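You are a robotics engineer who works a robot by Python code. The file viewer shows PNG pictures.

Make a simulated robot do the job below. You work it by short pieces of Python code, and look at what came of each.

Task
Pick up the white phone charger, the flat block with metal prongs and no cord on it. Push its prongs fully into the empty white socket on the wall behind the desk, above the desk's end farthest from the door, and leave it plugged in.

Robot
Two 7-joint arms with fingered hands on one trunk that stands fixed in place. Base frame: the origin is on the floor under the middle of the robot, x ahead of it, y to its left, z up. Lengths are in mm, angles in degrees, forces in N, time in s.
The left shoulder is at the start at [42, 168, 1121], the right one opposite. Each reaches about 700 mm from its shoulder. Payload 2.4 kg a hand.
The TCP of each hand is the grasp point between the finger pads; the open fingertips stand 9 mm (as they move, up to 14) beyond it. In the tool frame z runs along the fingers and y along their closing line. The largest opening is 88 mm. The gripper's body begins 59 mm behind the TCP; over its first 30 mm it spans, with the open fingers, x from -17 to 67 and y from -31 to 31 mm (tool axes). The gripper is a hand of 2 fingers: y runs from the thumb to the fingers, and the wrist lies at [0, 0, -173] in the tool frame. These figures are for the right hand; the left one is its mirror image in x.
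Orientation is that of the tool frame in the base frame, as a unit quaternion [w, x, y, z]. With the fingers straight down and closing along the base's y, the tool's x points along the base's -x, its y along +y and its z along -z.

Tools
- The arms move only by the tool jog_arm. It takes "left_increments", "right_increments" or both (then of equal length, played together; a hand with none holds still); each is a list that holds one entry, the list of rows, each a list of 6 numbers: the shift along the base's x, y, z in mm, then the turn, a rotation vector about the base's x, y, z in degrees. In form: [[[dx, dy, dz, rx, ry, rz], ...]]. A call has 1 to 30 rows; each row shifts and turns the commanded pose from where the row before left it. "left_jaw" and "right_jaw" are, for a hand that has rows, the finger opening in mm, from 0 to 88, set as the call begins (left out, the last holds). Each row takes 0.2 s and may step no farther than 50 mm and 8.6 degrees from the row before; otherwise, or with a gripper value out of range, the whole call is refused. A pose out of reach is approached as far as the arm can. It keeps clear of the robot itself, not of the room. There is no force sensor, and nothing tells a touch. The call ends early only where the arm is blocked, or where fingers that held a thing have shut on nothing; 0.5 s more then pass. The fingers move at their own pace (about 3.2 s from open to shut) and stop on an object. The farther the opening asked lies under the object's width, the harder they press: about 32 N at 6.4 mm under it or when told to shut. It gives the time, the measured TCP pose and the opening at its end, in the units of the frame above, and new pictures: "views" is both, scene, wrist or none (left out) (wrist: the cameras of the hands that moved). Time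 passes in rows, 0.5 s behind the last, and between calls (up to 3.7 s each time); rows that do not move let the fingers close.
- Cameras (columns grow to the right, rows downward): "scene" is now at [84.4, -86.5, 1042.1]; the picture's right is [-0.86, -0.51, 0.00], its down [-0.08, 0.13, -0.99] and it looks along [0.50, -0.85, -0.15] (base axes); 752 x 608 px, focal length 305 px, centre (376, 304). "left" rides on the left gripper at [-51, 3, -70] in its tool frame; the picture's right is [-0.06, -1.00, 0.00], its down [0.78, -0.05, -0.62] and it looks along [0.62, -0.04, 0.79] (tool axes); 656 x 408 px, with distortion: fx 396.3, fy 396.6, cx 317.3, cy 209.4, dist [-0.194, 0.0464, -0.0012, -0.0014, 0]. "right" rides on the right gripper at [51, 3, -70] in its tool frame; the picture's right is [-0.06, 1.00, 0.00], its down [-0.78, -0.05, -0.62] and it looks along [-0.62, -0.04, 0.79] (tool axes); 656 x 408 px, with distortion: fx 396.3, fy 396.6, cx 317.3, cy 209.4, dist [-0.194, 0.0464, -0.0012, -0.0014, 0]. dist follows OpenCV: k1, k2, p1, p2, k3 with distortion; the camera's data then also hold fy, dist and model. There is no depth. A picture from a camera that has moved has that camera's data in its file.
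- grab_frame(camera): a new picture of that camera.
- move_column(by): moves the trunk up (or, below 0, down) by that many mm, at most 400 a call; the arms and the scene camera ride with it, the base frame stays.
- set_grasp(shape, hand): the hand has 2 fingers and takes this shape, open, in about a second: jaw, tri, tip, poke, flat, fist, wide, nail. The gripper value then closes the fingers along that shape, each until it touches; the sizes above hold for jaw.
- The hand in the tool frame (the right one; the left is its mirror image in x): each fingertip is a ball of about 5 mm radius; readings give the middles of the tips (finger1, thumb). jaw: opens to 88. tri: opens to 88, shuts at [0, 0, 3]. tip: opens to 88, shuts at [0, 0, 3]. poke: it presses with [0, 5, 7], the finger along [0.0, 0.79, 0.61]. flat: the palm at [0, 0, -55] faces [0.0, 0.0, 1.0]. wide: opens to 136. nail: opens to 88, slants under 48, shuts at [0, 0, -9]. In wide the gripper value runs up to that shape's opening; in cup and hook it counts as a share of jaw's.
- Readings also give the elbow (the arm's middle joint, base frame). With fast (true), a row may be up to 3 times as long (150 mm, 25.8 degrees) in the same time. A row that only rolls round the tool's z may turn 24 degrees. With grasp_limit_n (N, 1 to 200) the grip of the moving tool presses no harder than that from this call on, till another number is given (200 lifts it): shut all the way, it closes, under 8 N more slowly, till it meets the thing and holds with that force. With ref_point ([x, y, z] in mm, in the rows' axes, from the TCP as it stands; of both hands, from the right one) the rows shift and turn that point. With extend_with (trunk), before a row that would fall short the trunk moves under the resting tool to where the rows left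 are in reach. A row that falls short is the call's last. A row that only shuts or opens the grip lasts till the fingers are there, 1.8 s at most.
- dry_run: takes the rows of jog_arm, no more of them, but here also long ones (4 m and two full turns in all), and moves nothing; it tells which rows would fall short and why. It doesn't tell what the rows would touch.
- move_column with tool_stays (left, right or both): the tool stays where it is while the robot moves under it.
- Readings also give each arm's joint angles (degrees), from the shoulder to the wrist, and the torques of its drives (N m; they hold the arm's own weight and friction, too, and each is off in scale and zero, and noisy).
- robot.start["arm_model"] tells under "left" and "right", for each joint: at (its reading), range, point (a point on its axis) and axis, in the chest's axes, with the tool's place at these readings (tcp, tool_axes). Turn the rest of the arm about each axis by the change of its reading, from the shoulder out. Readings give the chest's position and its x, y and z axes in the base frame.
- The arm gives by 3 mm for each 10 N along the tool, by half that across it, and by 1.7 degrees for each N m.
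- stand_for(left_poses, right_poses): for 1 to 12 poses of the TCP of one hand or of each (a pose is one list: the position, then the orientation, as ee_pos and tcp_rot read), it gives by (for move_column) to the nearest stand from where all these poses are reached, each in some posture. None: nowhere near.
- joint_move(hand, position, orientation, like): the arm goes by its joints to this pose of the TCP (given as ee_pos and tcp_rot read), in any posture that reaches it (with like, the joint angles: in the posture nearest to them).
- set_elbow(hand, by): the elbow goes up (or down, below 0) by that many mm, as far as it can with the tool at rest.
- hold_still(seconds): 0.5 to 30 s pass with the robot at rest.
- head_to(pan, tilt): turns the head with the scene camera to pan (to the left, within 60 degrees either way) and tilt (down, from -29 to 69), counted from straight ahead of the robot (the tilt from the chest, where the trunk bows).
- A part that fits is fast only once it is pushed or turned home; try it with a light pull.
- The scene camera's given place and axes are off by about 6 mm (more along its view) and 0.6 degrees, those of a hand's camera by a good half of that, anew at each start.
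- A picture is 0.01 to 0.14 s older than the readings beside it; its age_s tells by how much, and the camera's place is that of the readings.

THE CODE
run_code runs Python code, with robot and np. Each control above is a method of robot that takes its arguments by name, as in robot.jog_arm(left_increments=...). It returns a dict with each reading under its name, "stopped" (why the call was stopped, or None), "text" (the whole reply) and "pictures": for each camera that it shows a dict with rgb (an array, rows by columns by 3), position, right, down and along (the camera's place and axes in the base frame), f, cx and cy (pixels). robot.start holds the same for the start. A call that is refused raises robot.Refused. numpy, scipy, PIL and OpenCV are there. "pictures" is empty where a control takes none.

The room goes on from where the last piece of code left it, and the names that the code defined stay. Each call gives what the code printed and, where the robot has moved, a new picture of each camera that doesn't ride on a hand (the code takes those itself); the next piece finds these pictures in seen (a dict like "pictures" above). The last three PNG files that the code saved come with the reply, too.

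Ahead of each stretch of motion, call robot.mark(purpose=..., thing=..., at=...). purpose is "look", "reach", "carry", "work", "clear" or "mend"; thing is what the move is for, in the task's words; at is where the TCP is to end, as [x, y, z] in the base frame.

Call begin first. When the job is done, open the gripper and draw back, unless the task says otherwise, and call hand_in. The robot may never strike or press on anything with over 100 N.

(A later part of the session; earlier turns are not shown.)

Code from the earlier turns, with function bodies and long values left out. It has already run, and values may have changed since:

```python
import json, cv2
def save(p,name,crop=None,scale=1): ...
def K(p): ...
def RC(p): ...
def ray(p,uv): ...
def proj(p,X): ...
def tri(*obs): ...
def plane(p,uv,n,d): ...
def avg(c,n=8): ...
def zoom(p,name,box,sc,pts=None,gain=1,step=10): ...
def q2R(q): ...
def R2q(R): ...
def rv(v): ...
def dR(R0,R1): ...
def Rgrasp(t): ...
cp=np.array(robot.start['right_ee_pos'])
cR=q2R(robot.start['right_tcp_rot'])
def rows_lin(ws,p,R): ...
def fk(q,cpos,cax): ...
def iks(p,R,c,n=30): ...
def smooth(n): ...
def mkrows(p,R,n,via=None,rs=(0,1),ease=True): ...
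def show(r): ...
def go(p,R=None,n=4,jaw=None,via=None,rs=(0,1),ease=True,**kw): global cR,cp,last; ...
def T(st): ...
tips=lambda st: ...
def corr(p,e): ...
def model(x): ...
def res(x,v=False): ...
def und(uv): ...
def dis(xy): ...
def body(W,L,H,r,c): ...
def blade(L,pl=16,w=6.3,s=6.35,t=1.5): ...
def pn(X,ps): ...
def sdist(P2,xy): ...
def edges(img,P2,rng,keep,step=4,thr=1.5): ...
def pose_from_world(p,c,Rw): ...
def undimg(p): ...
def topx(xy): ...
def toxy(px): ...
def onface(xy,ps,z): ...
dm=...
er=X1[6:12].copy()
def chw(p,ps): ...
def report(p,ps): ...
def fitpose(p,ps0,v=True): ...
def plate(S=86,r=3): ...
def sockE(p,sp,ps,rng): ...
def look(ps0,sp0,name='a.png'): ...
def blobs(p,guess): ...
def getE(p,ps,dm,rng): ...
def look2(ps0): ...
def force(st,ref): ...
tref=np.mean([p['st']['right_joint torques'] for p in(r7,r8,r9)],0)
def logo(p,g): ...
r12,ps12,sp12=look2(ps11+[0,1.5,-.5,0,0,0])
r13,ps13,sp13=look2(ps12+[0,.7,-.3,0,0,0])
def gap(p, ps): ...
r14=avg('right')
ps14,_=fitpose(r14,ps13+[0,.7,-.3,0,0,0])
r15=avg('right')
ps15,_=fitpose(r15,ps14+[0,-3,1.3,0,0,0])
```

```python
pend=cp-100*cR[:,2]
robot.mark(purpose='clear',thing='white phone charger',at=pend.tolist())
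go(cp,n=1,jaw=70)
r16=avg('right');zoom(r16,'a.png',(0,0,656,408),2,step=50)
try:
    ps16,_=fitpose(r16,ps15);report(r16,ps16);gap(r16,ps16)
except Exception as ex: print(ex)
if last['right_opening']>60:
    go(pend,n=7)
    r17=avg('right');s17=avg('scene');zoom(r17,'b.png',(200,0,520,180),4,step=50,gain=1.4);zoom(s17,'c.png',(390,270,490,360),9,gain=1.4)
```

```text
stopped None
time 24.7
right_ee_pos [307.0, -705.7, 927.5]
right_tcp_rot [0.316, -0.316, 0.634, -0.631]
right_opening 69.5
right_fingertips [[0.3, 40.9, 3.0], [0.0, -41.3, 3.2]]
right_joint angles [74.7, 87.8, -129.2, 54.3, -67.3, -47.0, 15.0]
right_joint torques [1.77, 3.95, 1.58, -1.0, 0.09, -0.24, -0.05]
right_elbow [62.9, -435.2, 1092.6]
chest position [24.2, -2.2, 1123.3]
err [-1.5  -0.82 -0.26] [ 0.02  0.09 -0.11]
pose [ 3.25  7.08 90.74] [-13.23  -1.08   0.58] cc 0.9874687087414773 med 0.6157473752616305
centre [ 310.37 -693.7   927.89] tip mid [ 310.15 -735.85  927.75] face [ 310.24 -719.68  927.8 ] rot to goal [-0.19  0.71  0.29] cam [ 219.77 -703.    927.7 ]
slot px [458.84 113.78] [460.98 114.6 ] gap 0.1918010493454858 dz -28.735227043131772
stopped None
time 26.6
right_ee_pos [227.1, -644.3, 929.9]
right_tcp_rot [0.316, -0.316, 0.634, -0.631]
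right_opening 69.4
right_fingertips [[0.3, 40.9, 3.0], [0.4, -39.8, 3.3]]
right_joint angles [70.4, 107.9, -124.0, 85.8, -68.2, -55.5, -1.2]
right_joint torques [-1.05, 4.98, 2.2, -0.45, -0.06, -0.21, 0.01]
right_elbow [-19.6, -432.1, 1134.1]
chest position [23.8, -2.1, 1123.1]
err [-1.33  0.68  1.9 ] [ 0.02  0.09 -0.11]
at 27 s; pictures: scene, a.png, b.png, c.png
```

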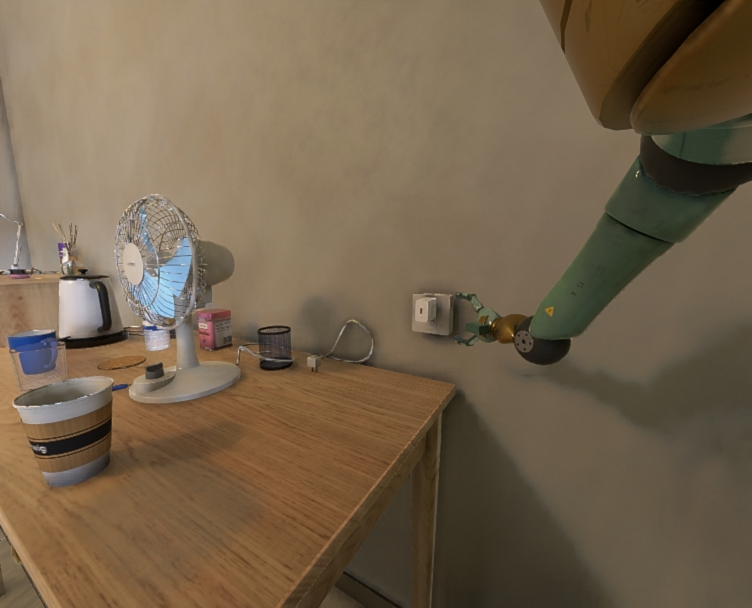

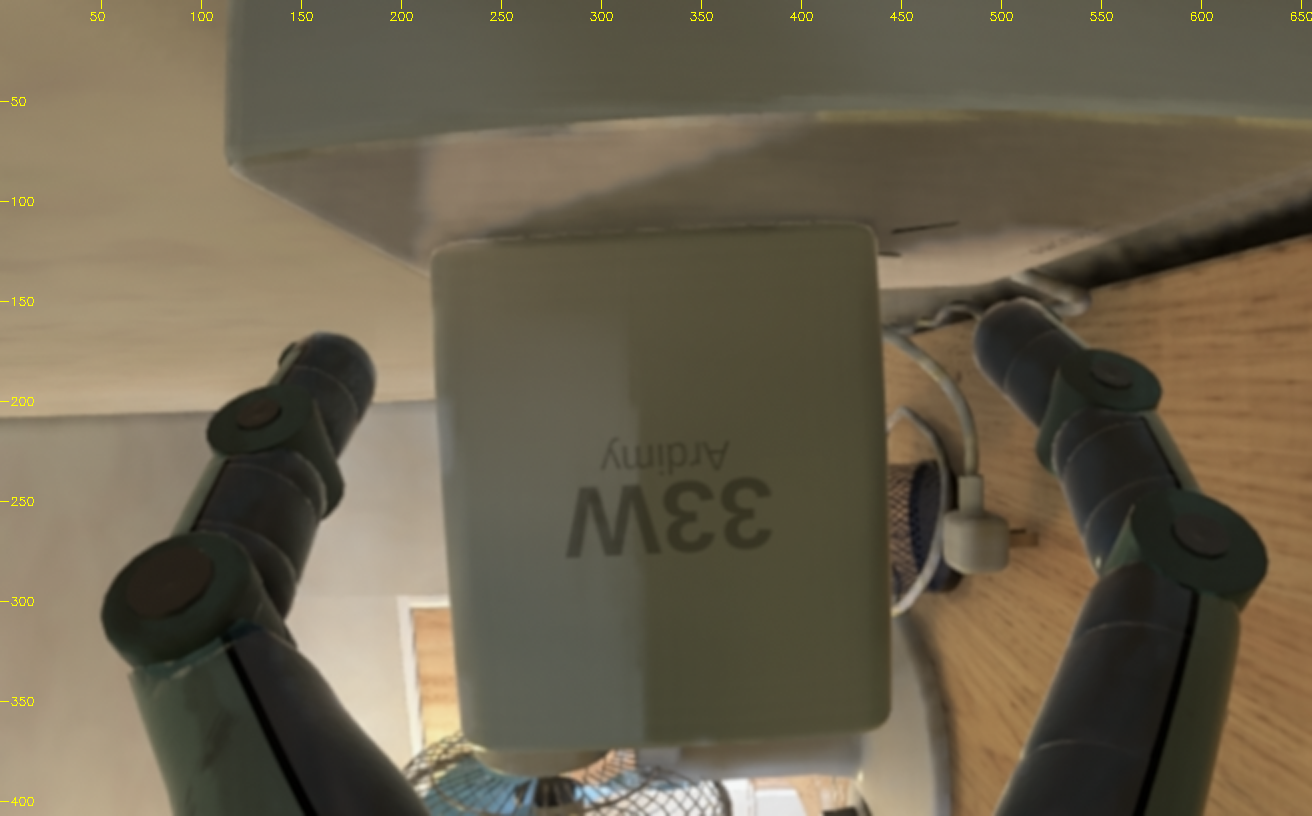

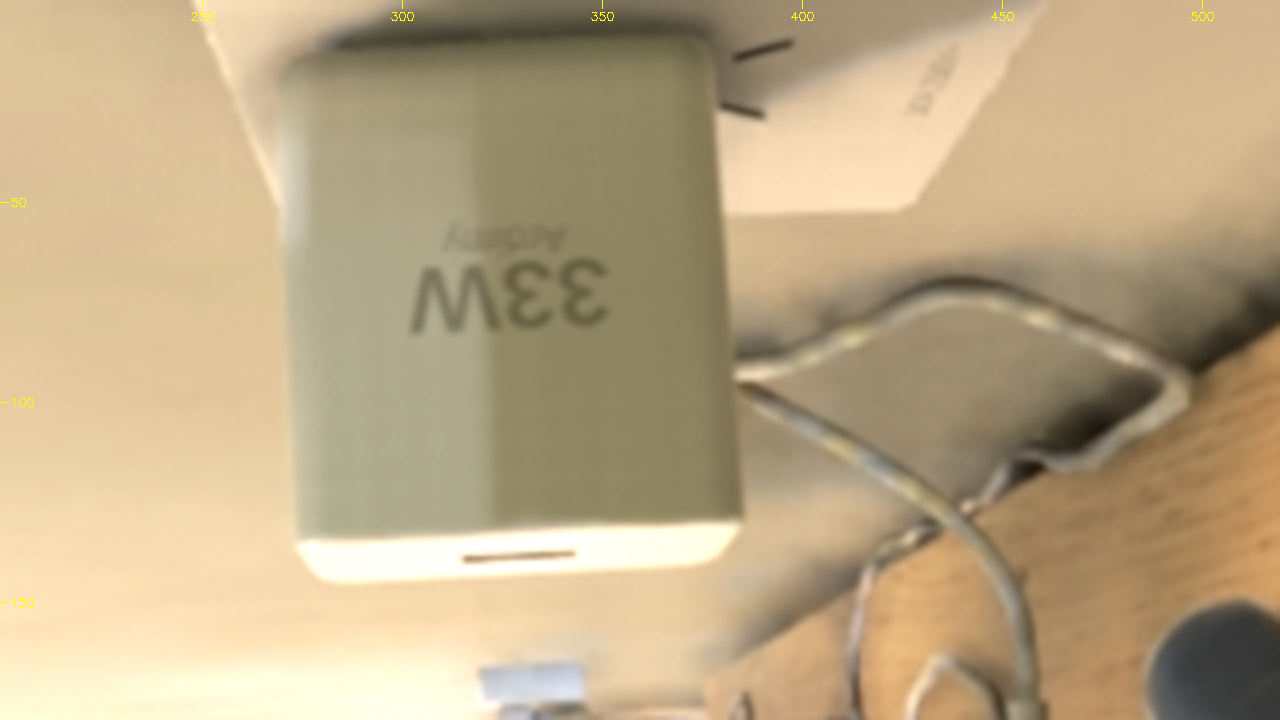

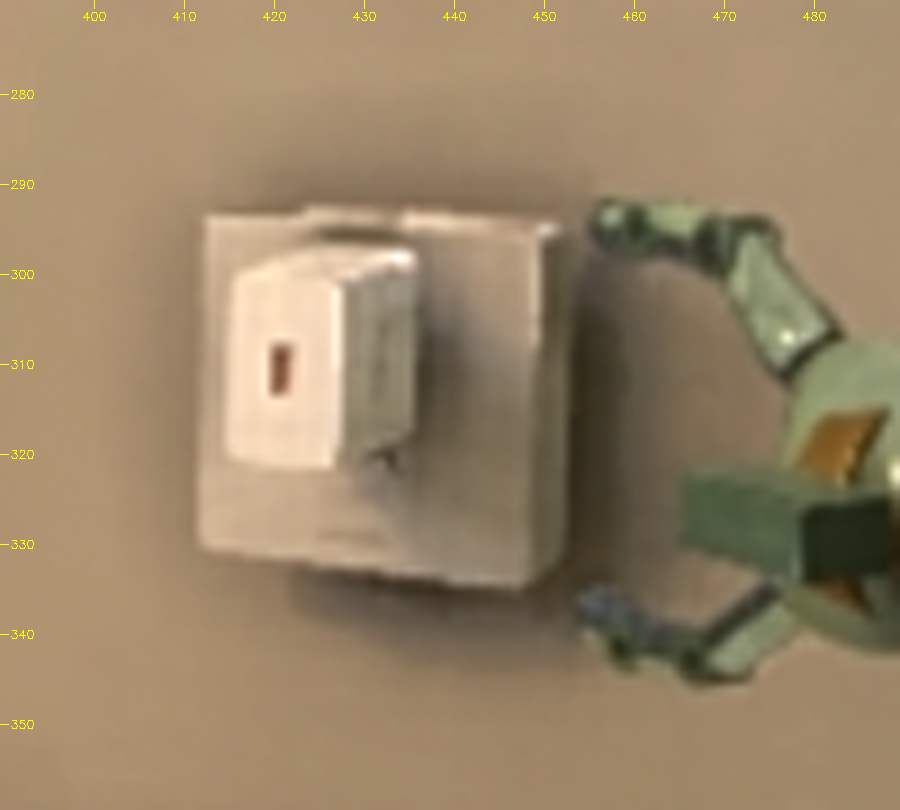

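Request:
hand_in()

```text
Handed in.
```

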